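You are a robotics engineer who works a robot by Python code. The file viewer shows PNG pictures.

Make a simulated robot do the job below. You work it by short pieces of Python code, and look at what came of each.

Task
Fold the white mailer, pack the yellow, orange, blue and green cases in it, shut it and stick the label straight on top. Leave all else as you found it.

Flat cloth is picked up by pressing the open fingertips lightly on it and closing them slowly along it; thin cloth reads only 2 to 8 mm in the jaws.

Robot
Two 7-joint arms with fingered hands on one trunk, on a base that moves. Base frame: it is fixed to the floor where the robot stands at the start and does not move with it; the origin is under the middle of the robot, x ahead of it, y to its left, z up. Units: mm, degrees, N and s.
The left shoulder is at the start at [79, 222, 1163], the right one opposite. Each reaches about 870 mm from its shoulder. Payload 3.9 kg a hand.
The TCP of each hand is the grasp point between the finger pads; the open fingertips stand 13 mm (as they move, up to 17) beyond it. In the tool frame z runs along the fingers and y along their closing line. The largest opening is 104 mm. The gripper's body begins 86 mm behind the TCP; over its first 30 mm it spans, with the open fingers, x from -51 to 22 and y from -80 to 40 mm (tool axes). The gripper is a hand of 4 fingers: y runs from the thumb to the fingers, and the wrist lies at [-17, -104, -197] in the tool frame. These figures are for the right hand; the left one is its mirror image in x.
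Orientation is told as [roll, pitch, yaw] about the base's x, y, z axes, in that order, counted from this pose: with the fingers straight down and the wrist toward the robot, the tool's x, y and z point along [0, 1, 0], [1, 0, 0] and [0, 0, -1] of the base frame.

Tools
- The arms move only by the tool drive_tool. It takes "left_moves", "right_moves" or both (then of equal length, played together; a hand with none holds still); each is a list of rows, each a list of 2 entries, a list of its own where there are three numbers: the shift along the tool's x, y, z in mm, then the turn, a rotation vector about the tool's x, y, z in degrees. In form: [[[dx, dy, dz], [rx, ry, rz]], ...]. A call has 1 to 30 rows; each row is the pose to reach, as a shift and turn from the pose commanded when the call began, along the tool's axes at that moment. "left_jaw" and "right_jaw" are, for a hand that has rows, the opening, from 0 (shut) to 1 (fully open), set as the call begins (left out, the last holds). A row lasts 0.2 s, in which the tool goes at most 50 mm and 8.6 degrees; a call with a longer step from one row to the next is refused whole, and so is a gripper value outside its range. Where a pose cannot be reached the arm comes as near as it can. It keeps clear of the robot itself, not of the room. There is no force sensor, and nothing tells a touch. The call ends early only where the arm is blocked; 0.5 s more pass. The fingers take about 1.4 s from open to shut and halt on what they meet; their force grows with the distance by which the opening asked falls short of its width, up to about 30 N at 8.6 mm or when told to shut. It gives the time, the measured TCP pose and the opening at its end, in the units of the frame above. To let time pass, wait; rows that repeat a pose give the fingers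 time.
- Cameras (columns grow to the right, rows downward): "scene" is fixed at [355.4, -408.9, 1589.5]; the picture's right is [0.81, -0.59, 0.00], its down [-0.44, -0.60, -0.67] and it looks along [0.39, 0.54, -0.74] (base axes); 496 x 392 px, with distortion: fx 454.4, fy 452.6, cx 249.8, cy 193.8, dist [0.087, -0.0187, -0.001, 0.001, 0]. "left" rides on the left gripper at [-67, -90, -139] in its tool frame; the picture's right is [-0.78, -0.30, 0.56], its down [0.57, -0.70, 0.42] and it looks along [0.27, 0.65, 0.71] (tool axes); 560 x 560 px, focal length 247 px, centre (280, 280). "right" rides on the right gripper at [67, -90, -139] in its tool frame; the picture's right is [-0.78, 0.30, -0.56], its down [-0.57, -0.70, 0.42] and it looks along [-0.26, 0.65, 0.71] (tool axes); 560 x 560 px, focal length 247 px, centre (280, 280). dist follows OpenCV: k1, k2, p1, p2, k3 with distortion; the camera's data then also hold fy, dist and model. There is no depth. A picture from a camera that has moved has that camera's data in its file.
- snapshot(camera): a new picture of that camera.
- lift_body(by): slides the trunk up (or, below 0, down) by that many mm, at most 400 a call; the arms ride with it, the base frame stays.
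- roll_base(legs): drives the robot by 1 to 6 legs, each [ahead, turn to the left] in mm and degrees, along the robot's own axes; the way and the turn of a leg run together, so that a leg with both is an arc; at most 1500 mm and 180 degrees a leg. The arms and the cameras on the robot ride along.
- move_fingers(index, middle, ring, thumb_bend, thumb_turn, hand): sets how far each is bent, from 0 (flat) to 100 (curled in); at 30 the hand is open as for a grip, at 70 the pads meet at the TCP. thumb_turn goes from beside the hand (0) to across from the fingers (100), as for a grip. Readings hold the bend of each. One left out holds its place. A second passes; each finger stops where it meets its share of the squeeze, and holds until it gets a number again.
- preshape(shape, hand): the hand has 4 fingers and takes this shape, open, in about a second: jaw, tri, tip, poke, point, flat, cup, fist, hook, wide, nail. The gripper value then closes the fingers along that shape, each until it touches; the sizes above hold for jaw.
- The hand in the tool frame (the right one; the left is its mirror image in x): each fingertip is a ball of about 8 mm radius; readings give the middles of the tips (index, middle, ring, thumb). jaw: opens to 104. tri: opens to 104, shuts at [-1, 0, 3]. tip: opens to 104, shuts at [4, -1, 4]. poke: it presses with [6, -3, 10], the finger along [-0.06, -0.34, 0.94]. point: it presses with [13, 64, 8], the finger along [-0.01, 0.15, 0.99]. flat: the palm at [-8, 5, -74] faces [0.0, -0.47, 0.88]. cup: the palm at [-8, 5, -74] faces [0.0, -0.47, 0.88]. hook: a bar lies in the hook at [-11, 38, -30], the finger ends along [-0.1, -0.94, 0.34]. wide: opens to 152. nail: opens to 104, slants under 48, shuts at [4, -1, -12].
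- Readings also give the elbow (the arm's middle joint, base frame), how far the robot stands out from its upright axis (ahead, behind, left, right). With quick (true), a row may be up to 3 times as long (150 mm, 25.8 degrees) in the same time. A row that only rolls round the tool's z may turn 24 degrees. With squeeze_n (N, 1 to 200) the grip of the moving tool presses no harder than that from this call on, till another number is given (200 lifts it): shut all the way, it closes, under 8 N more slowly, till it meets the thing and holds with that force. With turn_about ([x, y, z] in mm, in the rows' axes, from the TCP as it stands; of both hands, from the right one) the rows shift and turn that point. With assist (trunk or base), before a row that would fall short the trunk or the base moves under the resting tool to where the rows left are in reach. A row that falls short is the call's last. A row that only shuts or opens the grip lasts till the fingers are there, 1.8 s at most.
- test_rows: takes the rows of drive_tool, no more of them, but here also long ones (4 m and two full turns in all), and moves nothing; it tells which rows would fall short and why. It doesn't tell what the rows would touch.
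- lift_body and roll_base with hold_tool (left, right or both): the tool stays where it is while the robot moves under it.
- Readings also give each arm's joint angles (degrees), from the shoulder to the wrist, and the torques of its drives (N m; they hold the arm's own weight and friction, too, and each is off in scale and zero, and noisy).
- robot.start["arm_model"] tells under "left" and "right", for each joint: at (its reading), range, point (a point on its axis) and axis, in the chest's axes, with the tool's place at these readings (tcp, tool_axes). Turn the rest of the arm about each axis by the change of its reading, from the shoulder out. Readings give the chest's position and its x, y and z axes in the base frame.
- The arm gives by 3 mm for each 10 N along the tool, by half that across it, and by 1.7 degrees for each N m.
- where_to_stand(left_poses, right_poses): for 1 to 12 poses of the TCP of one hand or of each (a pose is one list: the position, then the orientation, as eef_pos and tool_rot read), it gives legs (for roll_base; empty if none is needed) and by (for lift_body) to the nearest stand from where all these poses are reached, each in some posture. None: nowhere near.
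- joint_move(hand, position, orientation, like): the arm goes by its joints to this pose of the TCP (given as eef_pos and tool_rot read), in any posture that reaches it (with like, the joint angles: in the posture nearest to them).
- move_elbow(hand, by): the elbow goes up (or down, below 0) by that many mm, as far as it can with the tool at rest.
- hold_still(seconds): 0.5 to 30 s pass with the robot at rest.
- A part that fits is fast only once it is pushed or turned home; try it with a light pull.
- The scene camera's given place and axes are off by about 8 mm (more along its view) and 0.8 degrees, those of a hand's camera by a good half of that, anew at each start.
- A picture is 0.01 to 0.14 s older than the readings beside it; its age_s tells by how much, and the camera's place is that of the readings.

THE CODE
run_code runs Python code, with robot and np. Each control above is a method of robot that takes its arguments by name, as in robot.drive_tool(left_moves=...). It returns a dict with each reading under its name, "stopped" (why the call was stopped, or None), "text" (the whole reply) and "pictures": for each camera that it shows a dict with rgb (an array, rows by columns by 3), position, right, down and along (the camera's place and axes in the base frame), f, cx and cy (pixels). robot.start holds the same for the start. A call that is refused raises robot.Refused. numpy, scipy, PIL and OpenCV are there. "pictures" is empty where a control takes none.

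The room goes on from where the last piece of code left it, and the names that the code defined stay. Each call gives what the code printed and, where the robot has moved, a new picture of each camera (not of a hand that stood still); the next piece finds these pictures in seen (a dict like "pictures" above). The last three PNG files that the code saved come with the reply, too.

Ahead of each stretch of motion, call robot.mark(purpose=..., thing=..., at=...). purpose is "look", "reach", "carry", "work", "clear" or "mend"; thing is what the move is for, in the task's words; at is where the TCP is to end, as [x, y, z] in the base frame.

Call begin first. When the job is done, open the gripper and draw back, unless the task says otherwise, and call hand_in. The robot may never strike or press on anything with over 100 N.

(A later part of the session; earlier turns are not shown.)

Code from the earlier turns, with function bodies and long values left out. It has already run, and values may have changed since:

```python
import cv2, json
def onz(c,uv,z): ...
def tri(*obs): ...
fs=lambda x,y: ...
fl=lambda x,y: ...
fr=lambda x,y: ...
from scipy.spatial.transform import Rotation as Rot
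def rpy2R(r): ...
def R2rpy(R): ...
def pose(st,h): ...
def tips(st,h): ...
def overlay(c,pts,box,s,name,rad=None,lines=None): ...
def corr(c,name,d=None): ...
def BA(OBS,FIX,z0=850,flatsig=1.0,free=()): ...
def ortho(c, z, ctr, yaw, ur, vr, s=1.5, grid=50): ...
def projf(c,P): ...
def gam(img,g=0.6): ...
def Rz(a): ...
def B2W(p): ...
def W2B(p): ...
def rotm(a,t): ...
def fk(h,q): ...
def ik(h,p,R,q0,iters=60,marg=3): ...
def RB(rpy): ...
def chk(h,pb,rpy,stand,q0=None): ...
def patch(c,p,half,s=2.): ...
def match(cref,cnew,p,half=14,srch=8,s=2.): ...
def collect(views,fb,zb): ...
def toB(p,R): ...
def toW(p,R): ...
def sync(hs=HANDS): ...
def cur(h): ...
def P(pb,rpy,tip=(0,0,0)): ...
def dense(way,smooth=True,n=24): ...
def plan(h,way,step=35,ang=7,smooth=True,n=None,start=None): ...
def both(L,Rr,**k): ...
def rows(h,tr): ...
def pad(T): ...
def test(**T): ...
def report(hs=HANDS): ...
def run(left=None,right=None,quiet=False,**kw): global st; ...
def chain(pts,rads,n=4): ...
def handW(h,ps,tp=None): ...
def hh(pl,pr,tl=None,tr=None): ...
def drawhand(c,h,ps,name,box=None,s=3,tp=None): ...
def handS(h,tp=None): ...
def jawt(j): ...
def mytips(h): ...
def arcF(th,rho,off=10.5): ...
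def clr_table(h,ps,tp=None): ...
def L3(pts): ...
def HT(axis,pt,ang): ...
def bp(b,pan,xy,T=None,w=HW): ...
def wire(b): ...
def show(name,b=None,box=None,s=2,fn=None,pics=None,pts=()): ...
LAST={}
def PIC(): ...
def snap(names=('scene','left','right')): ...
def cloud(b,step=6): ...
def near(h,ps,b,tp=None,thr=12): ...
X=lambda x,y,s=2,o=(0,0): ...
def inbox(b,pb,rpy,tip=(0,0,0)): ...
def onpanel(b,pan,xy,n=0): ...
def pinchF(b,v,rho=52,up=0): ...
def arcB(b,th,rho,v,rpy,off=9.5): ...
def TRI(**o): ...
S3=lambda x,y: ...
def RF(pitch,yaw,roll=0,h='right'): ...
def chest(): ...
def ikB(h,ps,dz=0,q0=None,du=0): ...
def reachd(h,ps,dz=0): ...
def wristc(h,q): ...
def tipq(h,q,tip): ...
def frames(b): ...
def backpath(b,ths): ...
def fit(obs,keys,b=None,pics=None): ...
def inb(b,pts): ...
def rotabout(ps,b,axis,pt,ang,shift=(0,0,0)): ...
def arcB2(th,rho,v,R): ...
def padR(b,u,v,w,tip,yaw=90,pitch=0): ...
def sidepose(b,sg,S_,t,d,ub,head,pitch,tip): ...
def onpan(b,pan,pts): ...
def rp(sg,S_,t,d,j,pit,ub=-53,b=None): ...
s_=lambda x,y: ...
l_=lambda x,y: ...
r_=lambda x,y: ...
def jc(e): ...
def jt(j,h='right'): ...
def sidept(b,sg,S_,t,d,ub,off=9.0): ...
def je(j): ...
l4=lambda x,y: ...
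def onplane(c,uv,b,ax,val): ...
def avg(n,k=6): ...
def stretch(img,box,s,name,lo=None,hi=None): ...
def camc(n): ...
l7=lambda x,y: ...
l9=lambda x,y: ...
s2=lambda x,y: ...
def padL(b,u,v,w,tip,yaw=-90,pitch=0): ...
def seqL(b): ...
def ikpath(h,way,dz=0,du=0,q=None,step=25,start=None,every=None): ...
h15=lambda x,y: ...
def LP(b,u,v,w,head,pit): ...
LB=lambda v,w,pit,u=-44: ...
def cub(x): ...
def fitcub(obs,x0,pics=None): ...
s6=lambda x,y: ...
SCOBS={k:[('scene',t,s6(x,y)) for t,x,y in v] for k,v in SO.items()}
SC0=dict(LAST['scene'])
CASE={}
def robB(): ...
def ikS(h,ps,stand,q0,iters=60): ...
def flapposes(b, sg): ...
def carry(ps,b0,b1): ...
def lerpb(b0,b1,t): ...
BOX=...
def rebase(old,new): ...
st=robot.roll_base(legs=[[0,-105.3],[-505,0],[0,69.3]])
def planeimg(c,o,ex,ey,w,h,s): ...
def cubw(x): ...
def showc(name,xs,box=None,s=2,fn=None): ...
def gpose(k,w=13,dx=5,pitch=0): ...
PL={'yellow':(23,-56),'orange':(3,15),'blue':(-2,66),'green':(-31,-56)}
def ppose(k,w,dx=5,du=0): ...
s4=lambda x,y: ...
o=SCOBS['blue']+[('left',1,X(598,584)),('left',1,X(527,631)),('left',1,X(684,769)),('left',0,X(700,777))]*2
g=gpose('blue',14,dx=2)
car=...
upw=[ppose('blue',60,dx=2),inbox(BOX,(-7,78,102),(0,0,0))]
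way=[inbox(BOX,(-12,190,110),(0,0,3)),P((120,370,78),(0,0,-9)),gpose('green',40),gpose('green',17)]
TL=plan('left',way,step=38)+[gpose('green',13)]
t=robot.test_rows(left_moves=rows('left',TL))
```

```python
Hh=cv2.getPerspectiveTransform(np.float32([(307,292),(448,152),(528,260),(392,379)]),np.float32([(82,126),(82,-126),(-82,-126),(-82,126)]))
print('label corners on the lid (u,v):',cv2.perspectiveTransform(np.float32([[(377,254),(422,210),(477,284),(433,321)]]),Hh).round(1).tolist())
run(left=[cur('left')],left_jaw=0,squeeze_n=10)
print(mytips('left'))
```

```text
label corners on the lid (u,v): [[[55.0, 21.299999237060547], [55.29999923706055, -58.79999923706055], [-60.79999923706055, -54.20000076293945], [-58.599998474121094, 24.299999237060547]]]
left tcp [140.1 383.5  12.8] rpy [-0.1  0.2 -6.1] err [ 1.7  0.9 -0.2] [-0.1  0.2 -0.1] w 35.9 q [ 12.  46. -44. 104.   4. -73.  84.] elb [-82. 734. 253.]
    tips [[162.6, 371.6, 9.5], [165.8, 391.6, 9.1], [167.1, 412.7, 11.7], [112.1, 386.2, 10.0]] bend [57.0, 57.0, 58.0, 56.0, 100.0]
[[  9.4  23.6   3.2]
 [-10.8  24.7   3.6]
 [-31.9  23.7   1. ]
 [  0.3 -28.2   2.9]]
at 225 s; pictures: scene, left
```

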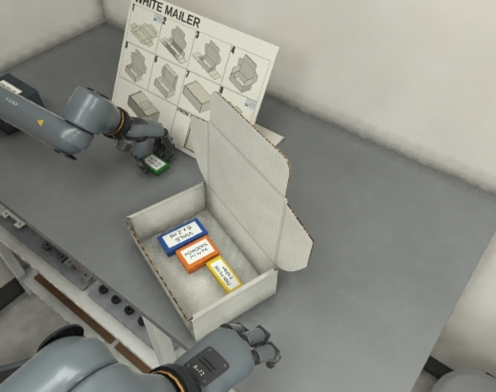

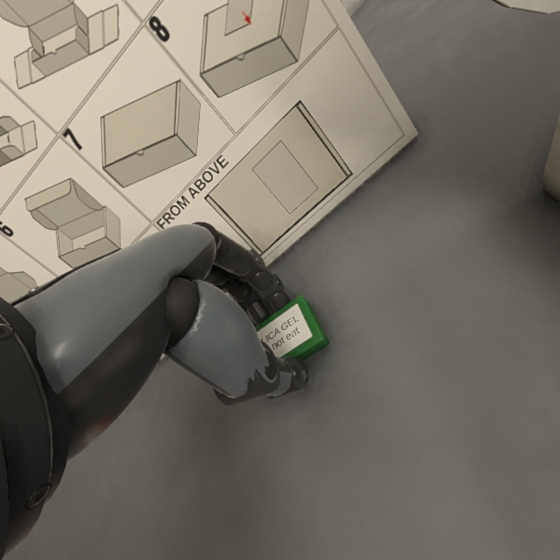

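```python
robot.mark(purpose='carry',thing='green case',at=B2W(ppose('green',14)[0]).tolist())
run(left=[gpose('green',20),gpose('green',34)])
if 31<st['left_gripper_width']<40:
    PL['green']=(-32,-54)
    car=[P((108,358,80),(0,0,-10)),inbox(BOX,(-15,175,112),(0,0,2)),inbox(BOX,(-22,40,104),(0,0,0)),ppose('green',66,du=3),ppose('green',22,du=1)]
    TL=plan('left',car,step=38)+[ppose('green',13.5)]
    print([near('left',w,BOX,mytips('left'),8) for w in TL],min(hh(l,cur('right'),jt(.3),jt(.8))[0] for l in TL))
    run(left=TL)
snap(); show('left',BOX,pics=LAST,s=1.5)
```

```text
left tcp [141.8 382.8  32.5] rpy [-0.1  0.1 -6. ] err [ 3.3  0.3 -1.5] [-0.1  0.1 -0. ] w 34.1 q [ 12.  47. -42. 107.   6. -75.  83.] elb [-80. 735. 260.]
    tips [[164.3, 370.9, 29.3], [166.4, 391.3, 27.8], [168.0, 411.9, 32.4], [113.7, 385.4, 29.6]] bend [57.0, 58.0, 58.0, 56.0, 100.0]
[{}, {}, {}, {}, {}, {}, {}, {}, {}, {}, {}, {'thumb-F': 5}, {'mid-base': 8, 'thumb-F': 3}, {'mid-base': -1, 'ring-base': 4, 'thumb-base': 1, 'idx-base': 0, 'thumb-F': 1}] 89.9
left tcp [-53.6  75.9  19.8] rpy [ -0.   -0.7 -19.2] err [1.6 0.5 6.3] [-0.2 -0.7  0.1] w 33.7 q [ 43.   2. -68.  67.   2. -81.  93.] elb [-119.  471.  254.]
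    tips [[-34.9, 60.0, 16.6], [-27.6, 77.9, 17.4], [-20.9, 97.8, 19.6], [-80.3, 84.9, 16.6]] bend [58.0, 58.0, 58.0, 57.0, 100.0]
at 229 s; pictures: scene, left, left.png
```

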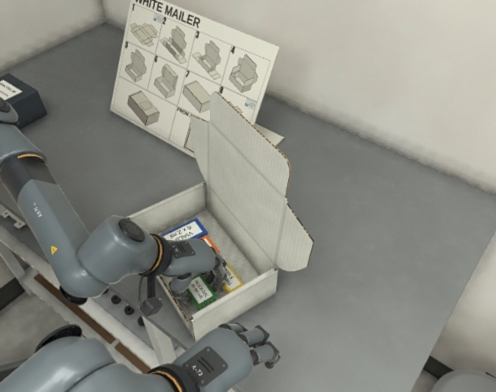

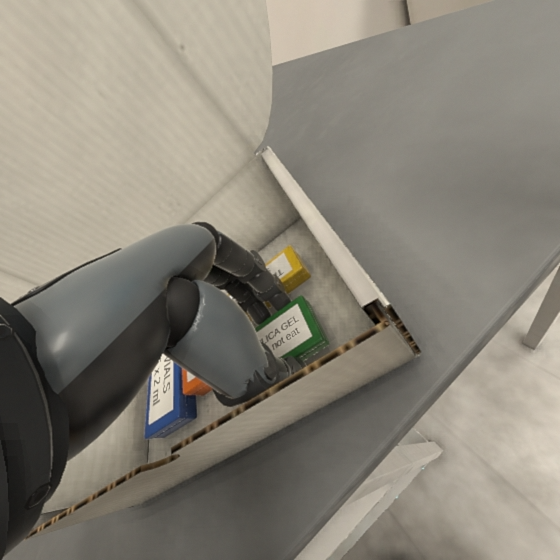

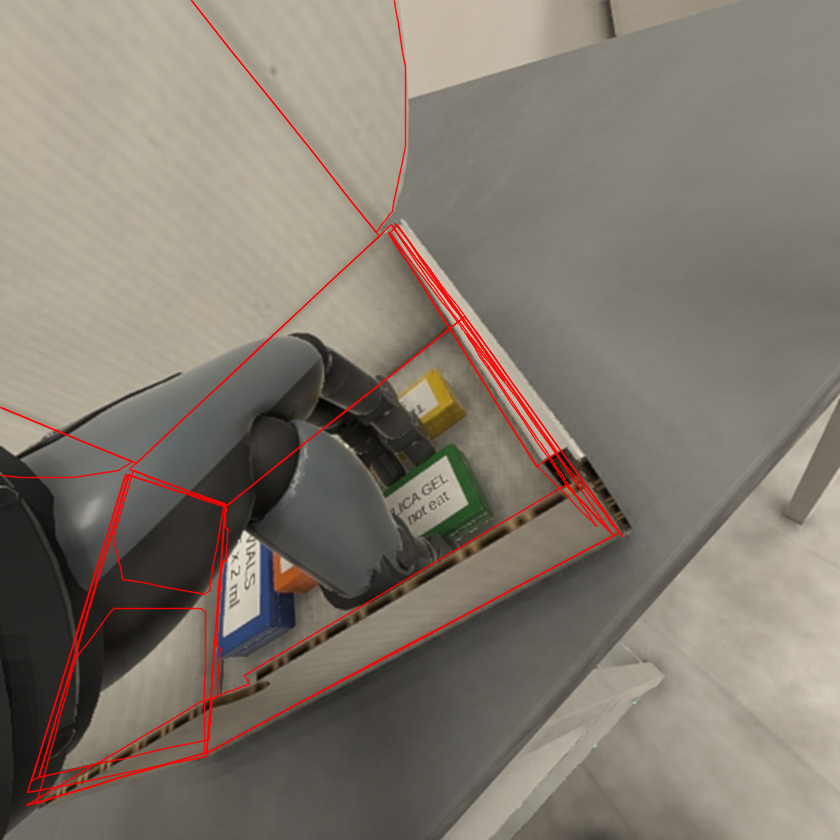

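```python
upw=[ppose('green',18.5,du=1),ppose('green',19,du=1),ppose('green',30,du=3),ppose('green',60,du=6),inbox(BOX,(-26,-45,92),(0,0,0)),inbox(BOX,(-30,-15,112),(0,0,0))]
robot.mark(purpose='clear',thing='green case',at=B2W(upw[-1][0]).tolist())
run(left=upw,left_jaw=.43,squeeze_n=200)
for n in ('scene','left','right'): avg(n,3)
show('left',BOX,pics=LAST,s=1.5); show('right',BOX,pics=LAST,s=1.5); show('scene',BOX,box=(100,80,340,360),s=3.5,pics=LAST)
```

```text
left tcp [-40.  117.  111.2] rpy [  0.    0.1 -19.1] err [-1.2  0.7 -0.8] [0.  0.1 0.2] w 43.4 q [ 41.  11. -61.  90.   4. -95.  86.] elb [-89. 507. 253.]
    tips [[-14.7, 97.0, 106.5], [-7.7, 117.0, 107.4], [-0.3, 136.3, 109.6], [-68.5, 127.6, 108.3]] bend [52.0, 53.0, 52.0, 53.0, 100.0]
at 231 s; pictures: scene, left, left.png, right.png, scene.png
```

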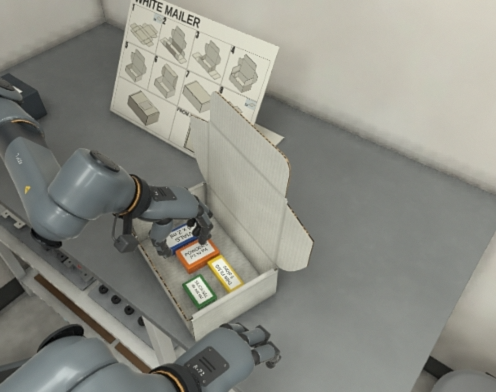

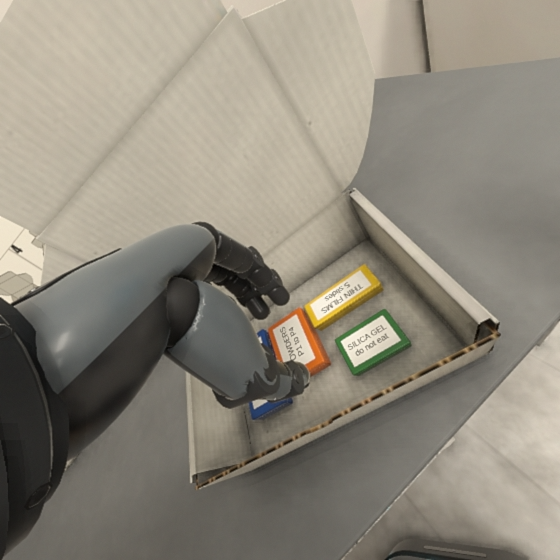

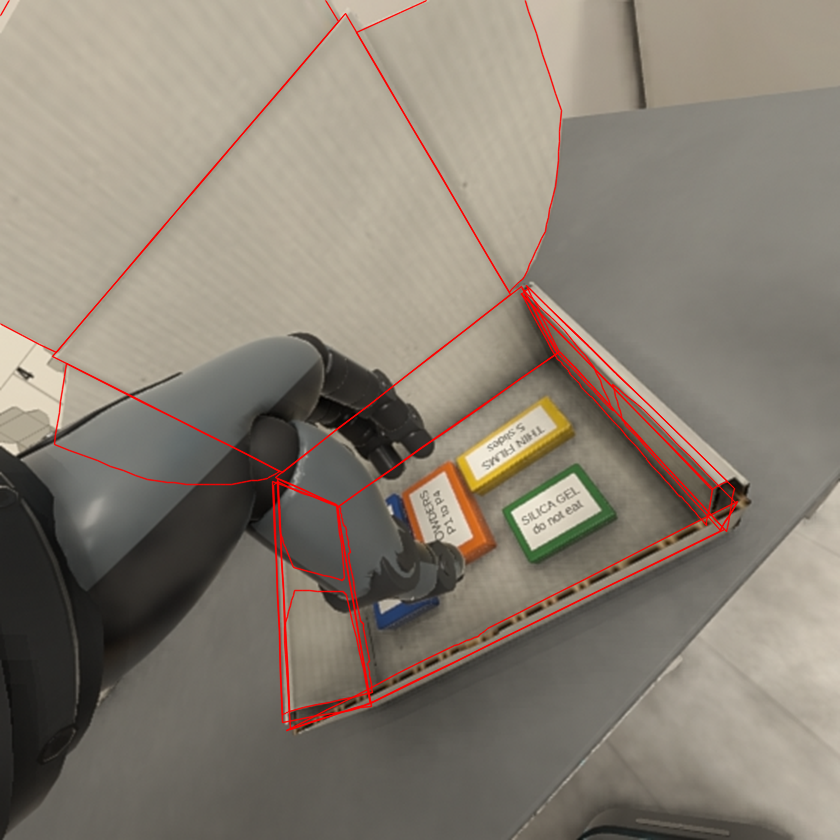

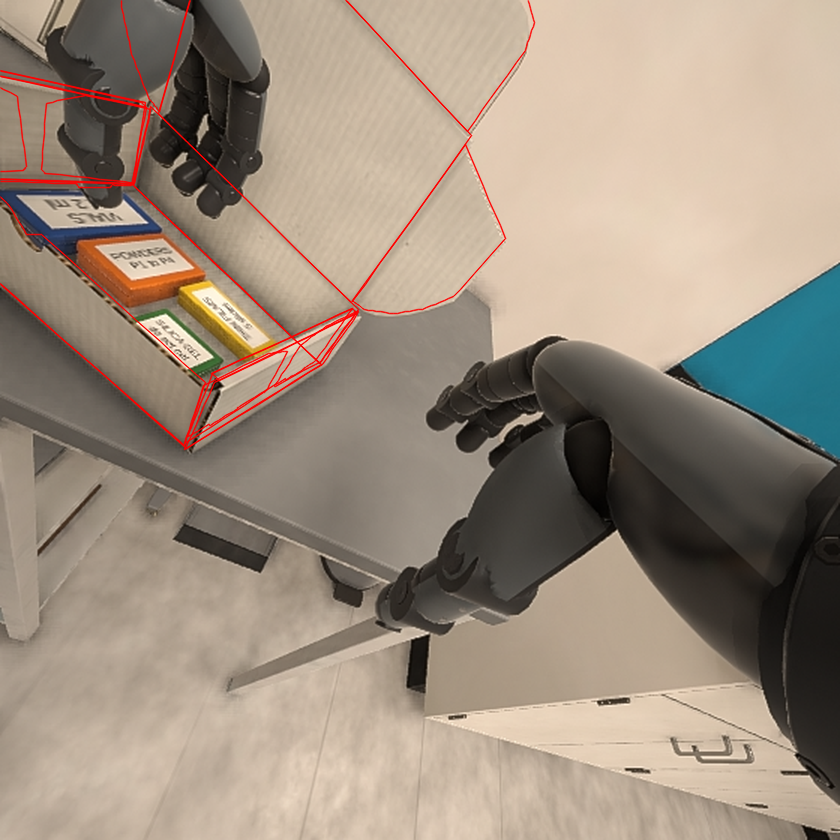

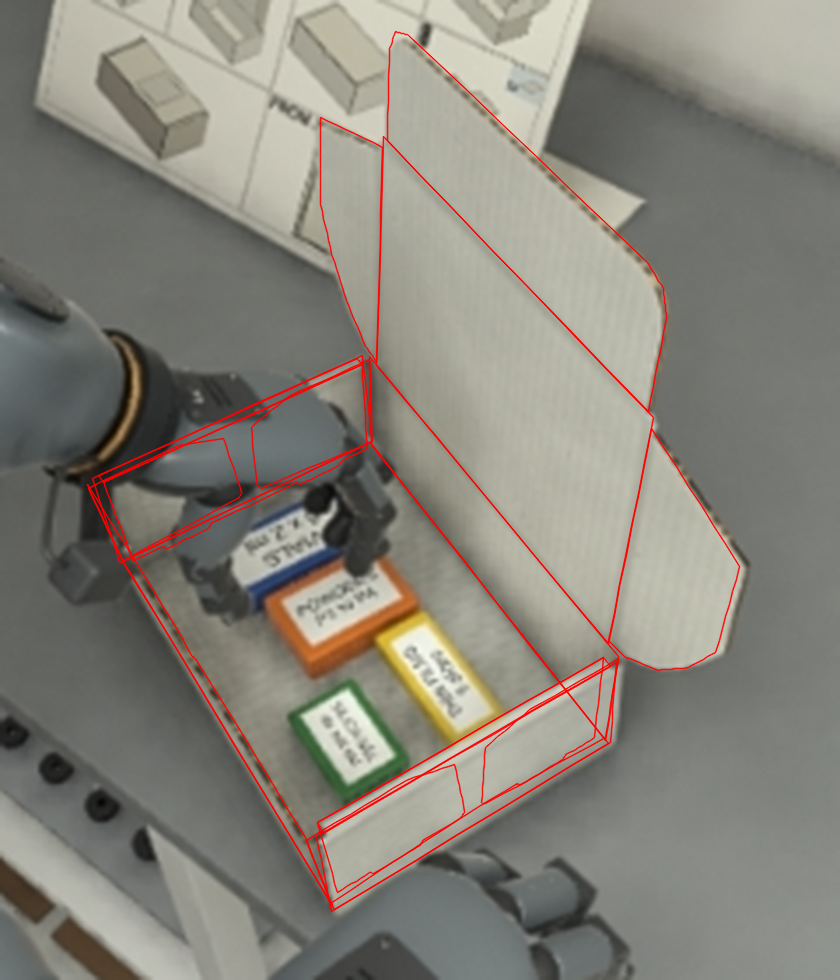

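```python
s5=lambda x,y:X(x,y,3.5,(100,80))
obs=[('scene','dL',(286,180),s5(322,122)),('scene','dR',(286,-180),s5(747,566)),('scene','lid',(315,-114),s5(653,415)),('scene','SR',(82.5,-125.2),s5(612,741)),('scene','SR',(-82.5,-125.2),s5(335,909)),
('left','lid',(315,-114),h15(348,13)),('left','dR',(227,-180),h15(562,119)),('left','dL',(286,180),h15(55,445)),('left','lid',(315,114),h15(52,357)),('left','F',(-157,-122.7),h15(750,502)),('left','F',(-157,122.7),h15(297,731)),('left','B',(156.5,-122.7),h15(527,284)),
('right','dR',(286,-180),h15(505,238)),('right','lid',(315,-114),h15(470,133)),('right','SR',(-82.5,-125.2),h15(190,449)),('right','F',(-157,-122.7),h15(209,378))]
BOX=fit(obs,['du','dv','dyaw','B','lid','F','dL','dR'],BOX)
def lidb(b,phi,Bw=None,al=None,tuck=None):
    bb=dict(b); 
    if Bw is not None: bb['B']=Bw
    bb['lid']=180-phi-bb['B']
    if al is not None: bb['dL']=bb['dR']=al
    if tuck is not None: bb['tuck']=tuck
    return bb
def flapP(bb,sg,th,psi,x=116,s=46,back=0):
    p=bp(bb,'dL' if sg>0 else 'dR',(156.5+x,sg*(114+s)))
    sn,cs_=np.sin(np.radians(th)),np.cos(np.radians(th)); y=np.array([sn,sg*cs_,0]); z=np.array([cs_,-sg*sn,0])
    R=frames(bb)['base'][:3,:3]@Rot.from_rotvec([0,psi,0],degrees=True).as_matrix()@np.c_[np.cross(y,z),y,z]
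    return P(p,R,(0,0,3.5+back))
phi0=180-BOX['B']-BOX['lid']; print('phi0',phi0)
ARC=[(phi0,86.5,0,45,7),(phi0,86.5,15,38,7),(phi0,86.5,30,34,7),(phi0,86.5,50,33,7),(phi0-1,86.5,70,35,7),(phi0-3,86.5,85,37,7),(90,87,94,38,6)]
LOW=[(80,87.5,94,38,4),(70,88,94,39,2),(60,89,94,40,0),(48,90,93,41,-3)]
def stage(sg,L): return [(flapP(lidb(BOX,ph,Bw,al),sg,th,psi),lidb(BOX,ph,Bw,al)) for ph,Bw,al,th,psi in L]
SLp,SRp=stage(1,ARC+LOW),stage(-1,ARC+LOW)
preL=[inbox(BOX,(-40,50,135),Rot.from_rotvec([20,-15,0],degrees=True).as_matrix()@RB((0,0,0))),None,flapP(BOX,1,45,9,back=48),flapP(BOX,1,45,7)]
from scipy.spatial.transform import Slerp
def mid(a,b,t,off=(0,0,0),tr=None): 
    R=Slerp([0,1],Rot.from_matrix([a[1],b[1]]))(t if tr is None else tr).as_matrix(); return a[0]+(b[0]-a[0])*t+frames(BOX)['base'][:3,:3]@np.array(off,float),R
pL,pR=flapP(BOX,1,45,9,back=50),flapP(BOX,-1,45,9,back=50)
preL=[mid(cur('left'),pL,.55,(-30,25,8),.5),pL,flapP(BOX,1,45,7)]; preR=[mid(cur('right'),pR,.5,(-5,-5,5)),pR,flapP(BOX,-1,45,7)]
for h,pre,S_ in (('left',preL,SLp),('right',preR,SRp)):
    print(h,np.degrees(Rot.from_matrix(cur(h)[1].T@pre[-1][1]).magnitude()))
    for o in ikpath(h,pre+[w for w,_ in S_]): print('  ',o)
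for (l,bb),(r,_) in zip(SLp,SRp): print(inb(BOX,l[0])[0].round(),hh(l,r,jt(.08),jt(.08)),{k:v for k,v in near('left',l,bb,jt(.08),14).items() if 'dL' not in k},clr_table('left',l)[0])
T=both(preL,preR,step=30,ang=8)
for l,r in zip(T['left'],T['right']): print(inb(BOX,l[0])[0].round(),near('left',l,BOX,jt(.55),12),near('right',r,BOX,jt(.55),12),hh(l,r,jt(.55),jt(.55))[0])
test(**T)
```

```text
{'du': -4.6, 'dv': 118.5, 'dyaw': -18.9, 'B': 92.0, 'lid': -9.7, 'F': 83.1, 'dL': -2.2, 'dR': -3.2} res [1.2 0.5 1.4 0.8 1.1 0.7 6.  0.3 0.9 3.4 5.7 2.9 1.  2.7 0.3 5.7]
phi0 97.70349801238879
left 96.24216938639911
   ([0, 25, -41, 122, -27, -67, 107], 0, [-180, 699, 189])
   ([-18, -10, -13, 107, -64, -18, 143], 0, [-342, 618, 180])
   ([-8, -10, -10, 96, -78, -18, 160], 0, [-303, 596, 174])
   ([-7, -10, -10, 95, -78, -18, 159], 0, [-299, 593, 174])
   ([-7, -5, -17, 95, -82, -33, 168], 0, [-286, 611, 171])
   ([-9, -11, -17, 95, -90, -34, 169], 1, [-311, 590, 176])
   ([-8, -7, -22, 96, -86, -42, 169], 6, [-300, 604, 173])
   ([-9, -7, -24, 96, -86, -41, 169], 6, [-303, 606, 173])
   ([-9, -6, -25, 96, -86, -41, 169], 8, [-302, 609, 172])
   ([-13, -9, -23, 95, -92, -37, 169], 45, [-326, 608, 177])
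   ([12, 35, -45, 100, -49, -79, 169], 233, [-105, 698, 223])
   ([7, 38, -45, 111, -55, -91, 169], 282, [-119, 727, 224])
   ([-40, -15, -16, 98, -110, -25, 169], 277, [-436, 643, 223])
   ([-42, 3, -19, 101, -102, -34, 169], 456, [-411, 733, 226])
right 97.86947122034599
   ([10, 37, -2, 100, 70, -48, 15], 0, [-570, 93, 236])
   ([13, 17, 0, 92, 62, -32, 48], 0, [-500, 152, 197])
   ([17, 15, -5, 86, 60, -25, 48], 0, [-473, 153, 200])
   ([18, 15, -6, 85, 60, -25, 49], 0, [-471, 149, 203])
   ([13, 8, -4, 90, 38, -22, 61], 0, [-470, 190, 187])
   ([10, 2, -4, 93, 26, -22, 67], 0, [-469, 220, 180])
   ([7, 1, -5, 96, 20, -21, 72], 0, [-478, 234, 176])
   ([5, 4, -8, 99, 20, -21, 75], 0, [-494, 230, 174])
   ([4, 7, -11, 100, 21, -20, 76], 0, [-507, 224, 174])
   ([2, 9, -13, 102, 22, -18, 77], 0, [-521, 223, 173])
   ([-2, 11, -14, 103, 24, -13, 77], 0, [-544, 225, 173])
   ([-4, 16, -17, 103, 28, -7, 76], 0, [-568, 216, 177])
   ([-5, 21, -20, 102, 32, 1, 76], 0, [-588, 203, 184])
   ([-5, 26, -25, 98, 35, 11, 76], 0, [-602, 184, 193])
[ 99. 162. 191.] (np.float64(286.4), 'thumb', 'thumb') {} 143.5
[ 86. 161. 193.] (np.float64(280.7), 'thumb', 'thumb') {} 145.8
[ 75. 156. 195.] (np.float64(251.8), 'wrist', 'wrist') {} 147.7
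[ 63. 145. 196.] (np.float64(222.1), 'wrist', 'wrist') {} 149.5
[ 53. 132. 197.] (np.float64(212.4), 'wrist', 'wrist') {} 149.8
[ 47. 120. 196.] (np.float64(198.6), 'thumb', 'thumb') {} 148.7
[ 36. 113. 192.] (np.float64(185.1), 'thumb', 'thumb') {} 145.8
[ 16. 113. 183.] (np.float64(185.1), 'thumb', 'thumb') {} 133.2
[ -2. 113. 170.] (np.float64(185.7), 'thumb', 'thumb') {} 113.8
[-18. 113. 154.] (np.float64(186.0), 'thumb', 'thumb') {} 93.2
[-33. 114. 132.] (np.float64(187.9), 'thumb', 'thumb') {} 64.1
[-32.   1. 117.] {} {} 128.8
[-32.  28. 127.] {} {} 161.8
[-31.  54. 137.] {} {} 198.4
[-28.  78. 146.] {} {} 235.2
[-23.  99. 155.] {} {} 270.3
[-17. 118. 162.] {} {} 302.0
[ -9. 133. 169.] {} {} 311.7
[  1. 147. 176.] {} {} 316.2
[ 12. 161. 182.] {} {} 320.9
[ 24. 174. 188.] {} {} 325.0
[ 37. 185. 193.] {} {} 327.4
[ 50. 194. 196.] {} {} 327.3
[ 65. 196. 197.] {} {} 319.7
[ 84. 174. 193.] {} {} 276.7
[ 93. 162. 191.] {} {} 253.8
every row is in reach
left fingertips at the last pose, as now bent (base frame): [[695.0, 204.0, 1050.0], [692.0, 205.0, 1029.0], [688.0, 208.0, 1009.0], [648.0, 165.0, 1046.0]]
right fingertips at the last pose, as now bent (base frame): [[689.0, -171.0, 1048.0], [686.0, -171.0, 1026.0], [681.0, -174.0, 1004.0], [621.0, -99.0, 1046.0]]
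at 231 s; pictures: scene
```

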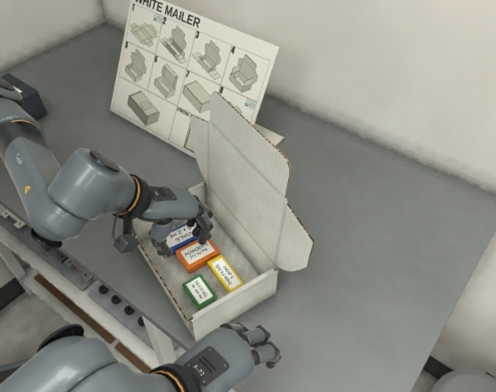

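```python
BOX=fit(obs,['du','dv','dyaw','lid','F','dL','dR'],dict(BOX,B=86.3,lid=-2.4)); phi0=180-BOX['B']-BOX['lid']
ARC=[(phi0,86.3,0,45,7),(phi0,86.3,15,38,7),(phi0,86.3,30,34,7),(phi0,86.3,50,33,7),(phi0-1,86.3,70,35,7),(phi0-3,86.3,85,37,7),(90,87,94,38,6)]
SLp,SRp=stage(1,ARC+LOW),stage(-1,ARC+LOW)
pL,pR=flapP(BOX,1,45,9,back=50),flapP(BOX,-1,45,9,back=50)
def rtest(h,way,step=45,ang=8):
    tr=plan(h,way,step=step,ang=ang); k=int(np.ceil(len(tr)/30)); tr=tr[::-1][::k][::-1]
    r=robot.test_rows(**{h+'_moves':rows(h,tr)}); print(len(tr),r['text'].split('\n')[0][:420])
for nm,via in (('direct',[mid(cur('left'),pL,.55,(-30,25,8),.5)]),('via yaw',[inbox(BOX,(-35,110,135),(-15,-15,-35)),inbox(BOX,(10,180,170),(-50,-20,-55))])):
    print(nm); way=via+[pL,flapP(BOX,1,45,7)]+[w for w,_ in SLp]
    for o in ikpath('left',way): print('  ',o)
    rtest('left',way)
print(R2rpy(frames(BOX)['base'][:3,:3].T@pL[1]))
rtest('right',[mid(cur('right'),pR,.5,(-5,-5,5)),pR]+[w for w,_ in SRp])
```

```text
{'du': -6.0, 'dv': 118.8, 'dyaw': -18.8, 'lid': -1.9, 'F': 83.9, 'dL': -1.3, 'dR': -0.2} res [1.3 1.3 1.1 0.6 1.4 2.  7.1 0.8 0.2 2.9 5.8 3.6 1.  2.6 1.5 5.8]
direct
   ([0, 25, -41, 122, -27, -67, 107], 0, [-180, 699, 189])
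   ([-17, -10, -13, 107, -64, -19, 143], 0, [-341, 618, 180])
   ([-8, -10, -10, 96, -78, -18, 159], 0, [-302, 595, 174])
   ([-8, -9, -11, 96, -78, -18, 160], 0, [-302, 597, 174])
   ([-8, -4, -18, 96, -83, -33, 168], 0, [-289, 614, 171])
   ([-10, -11, -18, 96, -90, -35, 169], 2, [-314, 594, 176])
   ([-9, -5, -24, 96, -85, -43, 169], 12, [-297, 612, 172])
   ([-9, -5, -26, 97, -85, -43, 169], 13, [-299, 615, 172])
   ([-9, -4, -27, 97, -84, -43, 169], 16, [-298, 618, 171])
   ([-14, -9, -23, 95, -92, -37, 169], 46, [-328, 608, 177])
   ([-15, -17, -32, 100, -86, -43, 169], 108, [-354, 574, 190])
   ([23, 66, -54, 106, -25, -109, 169], 566, [-29, 765, 344])
   ([-26, 14, -32, 99, -84, -49, 169], 266, [-323, 740, 195])
   ([-29, -20, -36, 103, -84, -48, 169], 315, [-412, 594, 212])
19 left hand would fall short: row 17, 18, 19 (row 17: joint 7 at its end (1 is at the shoulder); short by 19.0 mm and 4.0 degrees; another posture of the arm reaches the last pose; with assist the robot looks for a place from which the rows are in reach)
via yaw
   ([19, 55, -53, 124, 9, -43, 67], 0, [-48, 742, 294])
   ([64, 71, -105, 90, 24, 47, 90], 0, [28, 702, 446])
   ([7, 49, -34, 125, 147, 61, -10], 0, [-93, 763, 262])
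   ([6, 34, -28, 115, 141, 52, -19], 0, [-126, 713, 215])
   ([5, 31, -26, 115, 141, 50, -22], 0, [-137, 711, 209])
   ([1, 20, -25, 116, 132, 54, -27], 0, [-185, 684, 184])
   ([-1, 14, -25, 117, 125, 57, -28], 0, [-211, 666, 175])
   ([-2, 11, -27, 117, 121, 58, -29], 0, [-227, 657, 172])
   ([-3, 10, -28, 117, 121, 56, -30], 0, [-234, 655, 171])
   ([-4, 9, -29, 117, 121, 55, -30], 0, [-237, 654, 171])
   ([-4, 9, -30, 117, 119, 54, -29], 0, [-241, 655, 170])
   ([-7, 9, -33, 117, 112, 54, -23], 0, [-253, 665, 171])
   ([-9, 11, -36, 116, 106, 53, -18], 0, [-259, 677, 172])
   ([-10, 12, -39, 115, 100, 54, -11], 0, [-263, 686, 174])
   ([-10, 14, -43, 110, 92, 56, -2], 0, [-259, 693, 175])
16 every row is in reach
[-83.6   6.4  45.4]
20 every row is in reach
at 231 s; pictures: scene
```

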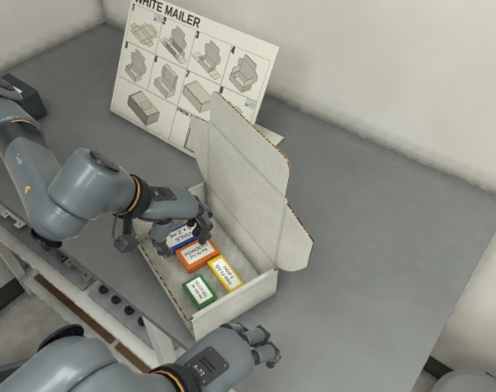

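```python
def fkB(h,q):
    pp,RR,pts,axs=fk(h,np.array(q,float)); c,A=chest(); return toB(A@pp+c,A@RR)
qa=np.array(st['left_joint angles'],float); qb,e,a,_=ikB('left',pL,0,np.array([6,34,-28,115,141,52,-19.])); print(qb.round(),e)
for t in np.linspace(0,1,9):
    ps=fkB('left',qa+(qb-qa)*t); print(round(t,2),inb(BOX,ps[0])[0].round(),R2rpy(frames(BOX)['base'][:3,:3].T@ps[1]).round(),near('left',ps,BOX,jt(.55),20))
```

```text
[ -2.  38. -24. 124. 145.  53. -21.] 0.007166476228498915
0.0 [-32. -12. 112.] [-0.  0. -0.] {}
0.12 [-80. -46.  82.] [-16.  14. -21.] {'thumb-F': 20}
0.25 [-120.  -75.  100.] [-39.  13. -38.] {'mid-F': -3, 'ring-F': -1, 'idx-F': 12}
0.38 [-132.  -88.  151.] [-59.   1. -43.] {}
0.5 [-108.  -75.  213.] [-77. -11. -34.] {}
0.62 [-56. -33. 260.] [-93. -15. -15.] {}
0.75 [  4.  34. 275.] [-101.  -11.    8.] {}
0.88 [ 50. 116. 252.] [-98.  -2.  28.] {'mid-lid': 14, 'ring-lid': 12, 'mid-tuck': 16, 'ring-tuck': 19, 'mid-dL': 15, 'ring-dL': 5}
1.0 [ 61. 198. 197.] [-84.   6.  45.] {}
at 231 s; pictures: none, as the robot has not moved
```

```python
def hs(sg,th,tilt):
    sn,cs_=np.sin(np.radians(th)),np.cos(np.radians(th)); y=np.array([sn,sg*cs_,0]); z=np.array([cs_,-sg*sn,0]); R=np.c_[np.cross(y,z),y,z]
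    return R@Rot.from_rotvec([0,sg*tilt,0],degrees=True).as_matrix()
print(hs(1,90,90).round(2))
pL=flapP(BOX,1,52,9,back=50)
for nm,via in (('a',[inbox(BOX,(-25,85,135),hs(1,95,60)),inbox(BOX,(10,165,170),hs(1,92,28)),inbox(BOX,(42,200,190),hs(1,72,10))]),('b',[inbox(BOX,(-25,85,135),hs(1,108,62)),inbox(BOX,(10,165,170),hs(1,102,28)),inbox(BOX,(42,200,190),hs(1,78,10))])):
    print(nm); way=via+[pL,flapP(BOX,1,45,7)]
    tr=plan('left',way,step=30,ang=8); q=qa.copy(); qs=[]
    for w in tr:
        q,e,a,pts=ikB('left',w,0,q); qs.append(q.round().astype(int).tolist())
    print(len(tr),qs[::2],[near('left',w,BOX,jt(.55),12) for w in tr if near('left',w,BOX,jt(.55),12)])
    rtest('left',way+[w for w,_ in SLp],step=40,ang=8)
    if nm=='a': wayA=way
    else: wayB=way
```

```text
[[-0.  1.  0.]
 [ 1.  0. -0.]
 [-0.  0. -1.]]
a
17 [[39, 16, -60, 96, 4, -93, 87], [25, 30, -53, 113, 5, -78, 88], [12, 40, -43, 122, 9, -58, 88], [1, 45, -32, 123, 16, -38, 88], [-7, 44, -25, 121, 21, -22, 89], [-14, 28, -18, 119, 12, -17, 90], [-17, 6, -14, 117, -2, -18, 91], [-16, -14, -10, 109, -35, -15, 111], [-8, -10, -10, 96, -78, -18, 159]] []
22 left hand would fall short: row 20, 21, 22 (row 20: joint 7 at its end (1 is at the shoulder); short by 41.0 mm and 4.0 degrees; another posture of the arm reaches the last pose; with assist the robot looks for a place from which the rows are in reach)
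b
19 [[39, 16, -60, 96, 5, -92, 85], [28, 31, -54, 113, 10, -76, 81], [18, 43, -44, 120, 22, -56, 73], [8, 50, -34, 122, 34, -39, 72], [3, 57, -30, 120, 52, -21, 68], [-7, 45, -21, 120, 41, -17, 74], [-13, 27, -15, 119, 29, -16, 77], [-16, 2, -11, 118, 7, -20, 81], [-15, -9, -12, 108, -45, -16, 127], [-8, -10, -10, 96, -78, -18, 159]] []
24 left hand would fall short: row 22, 23, 24 (row 22: joint 7 at its end (1 is at the shoulder); short by 38.0 mm and 4.0 degrees; another posture of the arm reaches the last pose; with assist the robot looks for a place from which the rows are in reach)
at 231 s; pictures: scene
```

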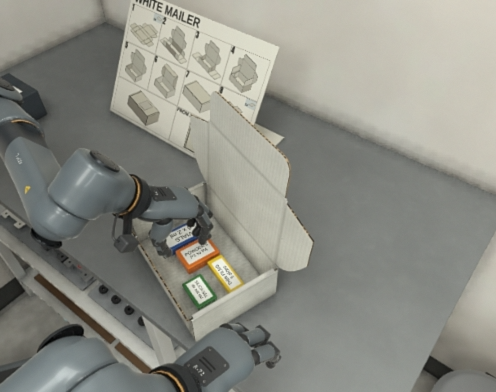

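```python
def armpath(th0,dth,psi0,psi1):
    L=[(phi0,86.3,0,45+dth,7),(phi0,86.3,15,38+dth,7),(phi0,86.3,30,34+dth,7+(psi0-7)*.3),(phi0,86.3,50,33+dth,7+(psi0-7)*.6),(phi0-1,86.3,70,35+dth,7+(psi0-7)*.85),(phi0-3,86.3,85,37+dth,psi0),(90,87,94,38+dth,psi0)]
    L+=[(80,87.5,94,38+dth,psi0+(psi1-psi0)*.25),(70,88,94,39+dth,psi0+(psi1-psi0)*.5),(60,89,94,40+dth,psi0+(psi1-psi0)*.75),(48,90,93,41+dth,psi1)]
    return L
pL=flapP(BOX,1,48,9,back=50)
for dth,psi0,psi1 in ((0,15,15),(0,25,25),(8,15,15),(8,22,22),(8,8,8),(14,12,12)):
    way=[mid(cur('left'),pL,.55,(-30,25,8),.5),pL]+[w for w,_ in stage(1,armpath(0,dth,psi0,psi1))]
    o=ikpath('left',way); print(dth,psi0,psi1,[(a[0][6],a[0][1],a[1]) for a in o[2::2]],o[-1]); rtest('left',way,step=30,ang=7)
```

```text
0 15 15 [(159, -10, 0), (165, -5, 0), (159, -5, 0), (157, -5, 0), (164, -3, 0), (169, -11, 33)] ([-28, -11, -28, 99, -93, -32, 169], 33, [-389, 632, 196])
23 every row is in reach
0 25 25 [(159, -10, 0), (159, -6, 0), (146, -5, 0), (145, -4, 0), (149, -4, 0), (155, -5, 0)] ([-21, -5, -36, 105, -68, -47, 155], 0, [-353, 643, 183])
24 every row is in reach
8 15 15 [(131, -10, 0), (158, -8, 0), (151, -6, 0), (149, -6, 0), (156, -6, 0), (169, -10, 1)] ([-28, -10, -26, 102, -90, -21, 169], 1, [-388, 640, 196])
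23 every row is in reach
8 22 22 [(131, -10, 0), (152, -8, 0), (142, -5, 0), (140, -4, 0), (144, -5, 0), (151, -7, 0)] ([-26, -7, -32, 107, -67, -31, 151], 0, [-373, 648, 190])
24 every row is in reach
8 8 8 [(131, -10, 0), (165, -6, 0), (166, -5, 0), (166, -5, 0), (169, -13, 45), (169, -9, 217)] ([-29, -9, -19, 101, -96, -22, 169], 217, [-384, 648, 195])
23 left hand would fall short: row 21, 22, 23 (row 21: joint 7 at its end (1 is at the shoulder); short by 8.0 mm and 1.0 degrees; another posture of the arm reaches the last pose; with assist the robot looks for a place from which the rows are in reach)
14 12 12 [(123, -1, 0), (147, -11, 0), (146, -8, 0), (144, -8, 0), (154, -10, 0), (169, -12, 41)] ([-31, -12, -20, 101, -93, -8, 169], 41, [-398, 639, 201])
24 left hand would fall short: row 24 (row 24: joint 7 at its end (1 is at the shoulder); short by 6.0 mm and 1.0 degrees; another posture of the arm reaches the last pose; with assist the robot looks for a place from which the rows are in reach)
at 231 s; pictures: scene
```

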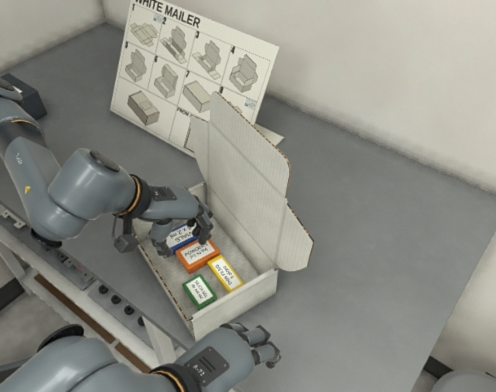

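```python
def flapG(bb,sg,th,dl,x=116,s=45,back=0):
    k='dL' if sg>0 else 'dR'; T=frames(bb)[k]; p=bp(bb,k,(156.5+x,sg*(114+s)))
    a,d,n=T[:3,0],sg*T[:3,1],T[:3,2]; be=np.radians(th-90+bb[k]); de=np.radians(dl)
    z0=-d*np.cos(de)-a*np.sin(de); z=z0*np.cos(be)+n*np.sin(be); y=-n*np.cos(be)+z0*np.sin(be)
    return P(p,np.c_[np.cross(y,z),y,z],(0,0,3.5+back))
ARC=[(phi0,86.3,0,48,16),(phi0,86.3,15,42,16),(phi0,86.3,30,39,16),(phi0,86.3,50,38,16),(phi0,86.3,70,39,16),(phi0-2,86.3,85,41,17),(90,87,94,42,21)]
LOW=[(80,87.5,94,42,31),(70,88,94,42,41),(60,89,94,43,51),(48,90,93,44,62)]
def stage(sg,L): return [(flapG(lidb(BOX,ph,Bw,al),sg,th,dl),lidb(BOX,ph,Bw,al)) for ph,Bw,al,th,dl in L]
SLp,SRp=stage(1,ARC+LOW),stage(-1,ARC+LOW)
pL,pR=flapG(BOX,1,50,16,back=48),flapG(BOX,-1,50,16,back=48)
preL=[mid(cur('left'),pL,.55,(-28,22,8),.5),pL,SLp[0][0]]; preR=[mid(cur('right'),pR,.5,(-5,-5,5)),pR,SRp[0][0]]
for h,pre,S_ in (('left',preL,SLp),('right',preR,SRp)):
    o=ikpath(h,pre+[w for w,_ in S_]); print(h,[(a[0][6],a[0][1],a[1]) for a in o]); rtest(h,pre+[w for w,_ in S_],step=30,ang=7)
for (l,bb),(r,_) in zip(SLp,SRp): print(inb(BOX,l[0])[0].round(),hh(l,r,jt(.08),jt(.08))[0],{k:v for k,v in near('left',l,bb,jt(.08),14).items() if 'dL' not in k},onpan(bb,'dL',jt(.05,'left')@l[1].T+l[0]).round().tolist())
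T=both(preL,preR,step=30,ang=8)
print([(near('left',l,BOX,jt(.55),10),near('right',r,BOX,jt(.55),10)) for l,r in zip(T['left'],T['right'])][-4:])
t=robot.test_rows(left_moves=rows('left',T['left']),right_moves=rows('right',T['right'])); print(t['text'][:60])
if 'every row' in t['text']:
    robot.mark(purpose='reach',thing='white mailer, both lid flaps',at=B2W(preL[-1][0]).tolist())
    run(**T,left_jaw=.55,right_jaw=.55)
    snap(); show('left',BOX,pics=LAST,s=1.5); show('right',BOX,pics=LAST,s=1.5); show('scene',BOX,pics=LAST)
```

```text
left [(102, 29, 0), (122, 1, 0), (131, -4, 0), (132, -3, 0), (137, -3, 0), (138, -2, 0), (138, -3, 0), (140, -3, 0), (144, -4, 0), (147, -5, 0), (149, -6, 0), (153, -6, 0), (156, -6, 0), (163, -6, 0)]
22 every row is in reach
right [(9, 39, 0), (30, 22, 0), (34, 17, 0), (34, 18, 0), (52, 13, 0), (60, 9, 0), (68, 7, 0), (75, 7, 0), (78, 9, 0), (81, 10, 0), (81, 12, 0), (81, 14, 0), (79, 17, 0), (75, 20, 0)]
22 every row is in reach
[ 95. 162. 193.] 286.1 {} [[281.0, 163.0, -7.0], [264.0, 168.0, -7.0], [246.0, 177.0, -5.0], [270.0, 152.0, 10.0]]
[ 83. 160. 194.] 280.8 {} [[281.0, 162.0, -8.0], [263.0, 167.0, -8.0], [246.0, 176.0, -6.0], [271.0, 153.0, 11.0]]
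[ 72. 155. 195.] 263.9 {} [[280.0, 160.0, -9.0], [263.0, 165.0, -9.0], [245.0, 174.0, -8.0], [272.0, 156.0, 12.0]]
[ 60. 145. 196.] 245.9 {} [[279.0, 157.0, -10.0], [262.0, 162.0, -10.0], [244.0, 171.0, -9.0], [273.0, 159.0, 13.0]]
[ 53. 131. 197.] 222.7 {} [[278.0, 153.0, -9.0], [261.0, 158.0, -9.0], [243.0, 167.0, -10.0], [274.0, 163.0, 12.0]]
[ 46. 120. 196.] 200.5 {} [[278.0, 151.0, -7.0], [260.0, 156.0, -7.0], [243.0, 165.0, -10.0], [275.0, 166.0, 10.0]]
[ 38. 113. 193.] 186.9 {} [[276.0, 149.0, -6.0], [259.0, 155.0, -6.0], [242.0, 165.0, -9.0], [276.0, 167.0, 9.0]]
[ 18. 113. 184.] 187.0 {} [[275.0, 148.0, -6.0], [259.0, 158.0, -6.0], [244.0, 170.0, -9.0], [277.0, 166.0, 9.0]]
[ -1. 113. 171.] 187.1 {} [[273.0, 148.0, -6.0], [259.0, 160.0, -6.0], [246.0, 175.0, -9.0], [278.0, 166.0, 9.0]]
[-17. 113. 155.] 187.6 {} [[271.0, 148.0, -6.0], [259.0, 162.0, -6.0], [249.0, 179.0, -9.0], [279.0, 165.0, 8.0]]
[-32. 114. 133.] 189.5 {} [[269.0, 149.0, -6.0], [260.0, 165.0, -6.0], [254.0, 183.0, -9.0], [280.0, 163.0, 8.0]]
[({}, {}), ({}, {}), ({}, {}), ({}, {})]
every row is in reach
left fingertips at the last pose, as n
left tcp [134.7 240.4 193.5] rpy [-74.4  -6.1  21.6] err [-1.2 -0.6  1. ] [-0.2  0.2  0.1] w 54.9 q [  0.  22. -29. 102. -57. -40. 154.] elb [-185.  691.  184.]
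    tips [[169.5, 247.5, 205.7], [169.3, 253.1, 185.6], [168.4, 261.5, 165.6], [101.6, 224.5, 188.3]] bend [48.0, 48.0, 48.0, 50.0, 100.0]
right tcp [ 31.2 -65.5 189.5] rpy [ 74.3  -6.2 -59. ] err [-0.4 -0.8 -3. ] [0.1 0.  0.1] w 57.1 q [ 19.  16.  -4.  86.  62. -30.  32.] elb [-471.  140.  203.]
    tips [[55.0, -92.4, 202.5], [52.4, -97.7, 182.6], [43.7, -103.7, 161.9], [14.9, -33.1, 184.6]] bend [48.0, 48.0, 48.0, 48.0, 100.0]
at 235 s; pictures: scene, right, left, left.png, right.png, scene.png
```

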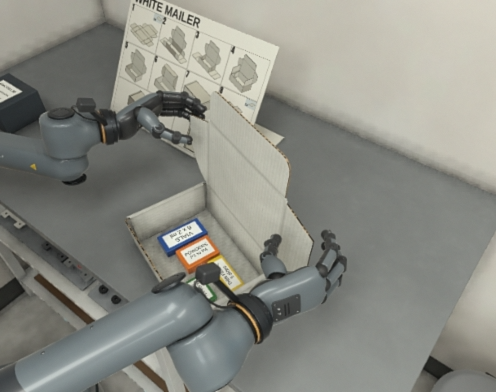

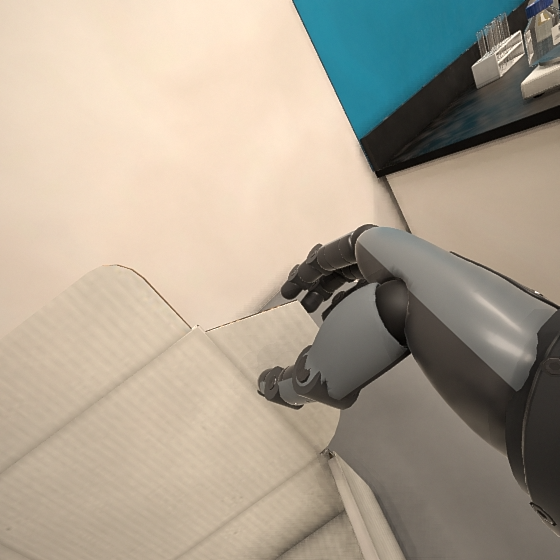

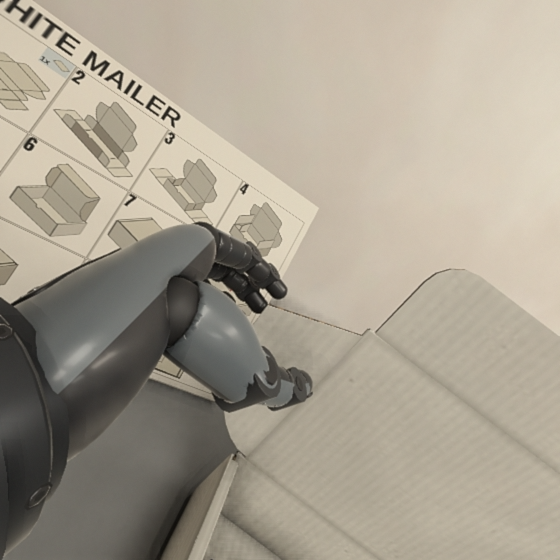

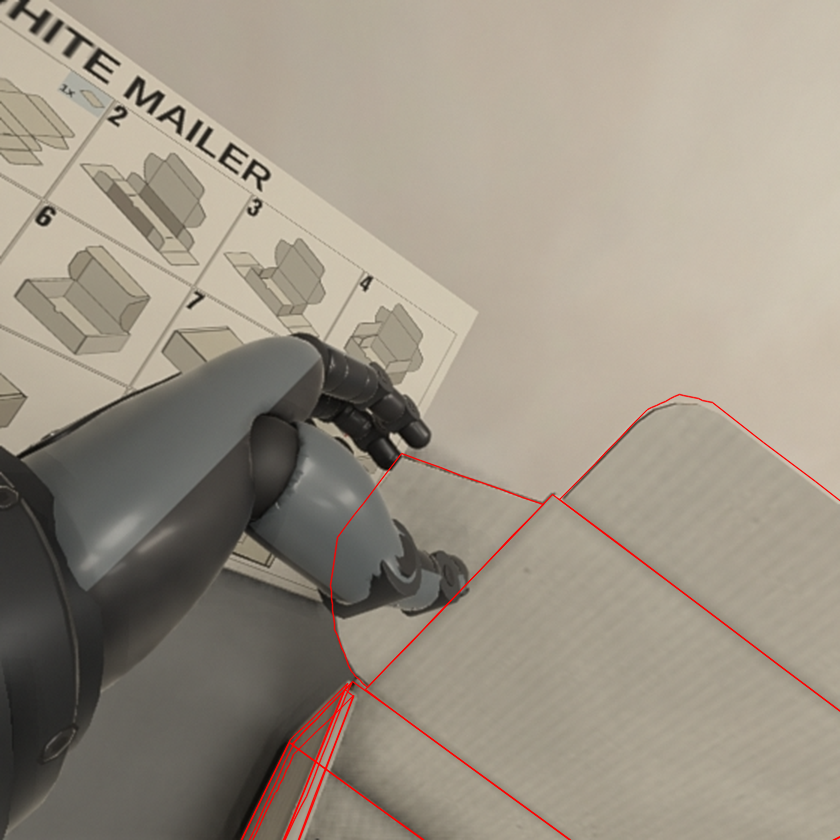

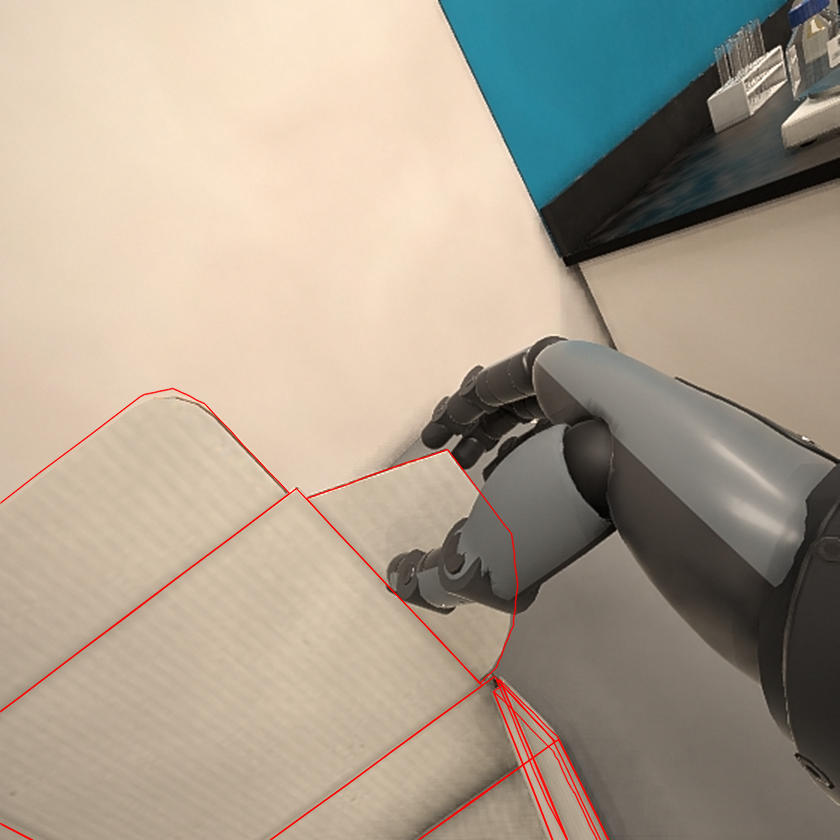

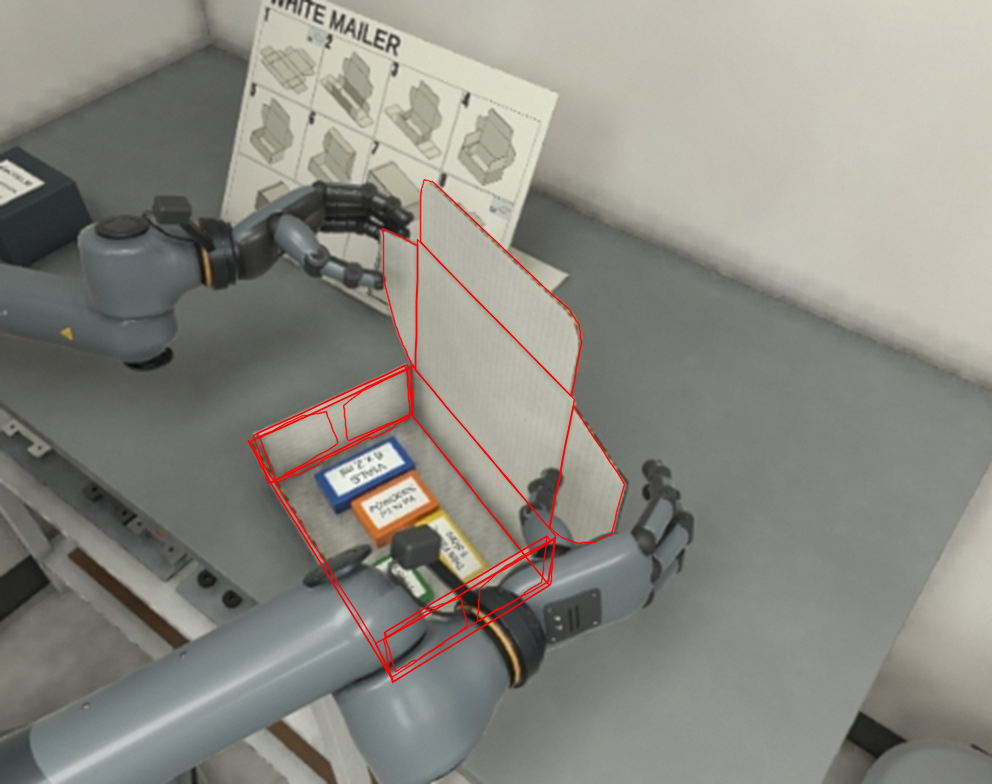

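```python
robot.mark(purpose='reach',thing='white mailer, both lid flaps',at=B2W(preL[-1][0]).tolist())
run(left=[cur('left')],right=[cur('right')],left_jaw=0,right_jaw=0,squeeze_n=8)
snap(); show('left',BOX,pics=LAST,s=1.5); show('right',BOX,pics=LAST,s=1.5); show('scene',BOX,pics=LAST)
print(onpan(BOX,'dL',W2B(tips(st,'left'))).round().tolist(),onpan(BOX,'dR',W2B(tips(st,'right'))).round().tolist())
```

```text
left tcp [135.1 240.7 193.6] rpy [-74.4  -6.1  21.6] err [-0.8 -0.3  1.1] [-0.2  0.2  0.1] w 4.4 q [  0.  22. -29. 102. -57. -40. 154.] elb [-185.  691.  184.]
    tips [[145.9, 238.3, 201.6], [142.8, 242.7, 182.8], [146.0, 253.4, 166.4], [121.9, 232.2, 191.1]] bend [68.0, 70.0, 67.0, 67.0, 100.0]
right tcp [ 31.2 -65.2 189.6] rpy [ 74.5  -6.1 -59. ] err [-0.3 -0.5 -2.9] [ 0.3 -0.1  0.2] w 8.4 q [ 19.  16.  -4.  86.  62. -30.  32.] elb [-471.  140.  203.]
    tips [[38.1, -67.7, 197.0], [35.8, -72.1, 179.3], [28.4, -75.2, 160.8], [26.0, -49.7, 186.8]] bend [70.0, 70.0, 71.0, 63.0, 100.0]
[[283.0, 162.0, -5.0], [264.0, 165.0, -2.0], [248.0, 177.0, -3.0], [271.0, 148.0, 14.0]] [[278.0, -162.0, -3.0], [261.0, -167.0, -4.0], [242.0, -172.0, -0.0], [267.0, -149.0, 13.0]]
at 237 s; pictures: scene, right, left, left.png, right.png, scene.png
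```

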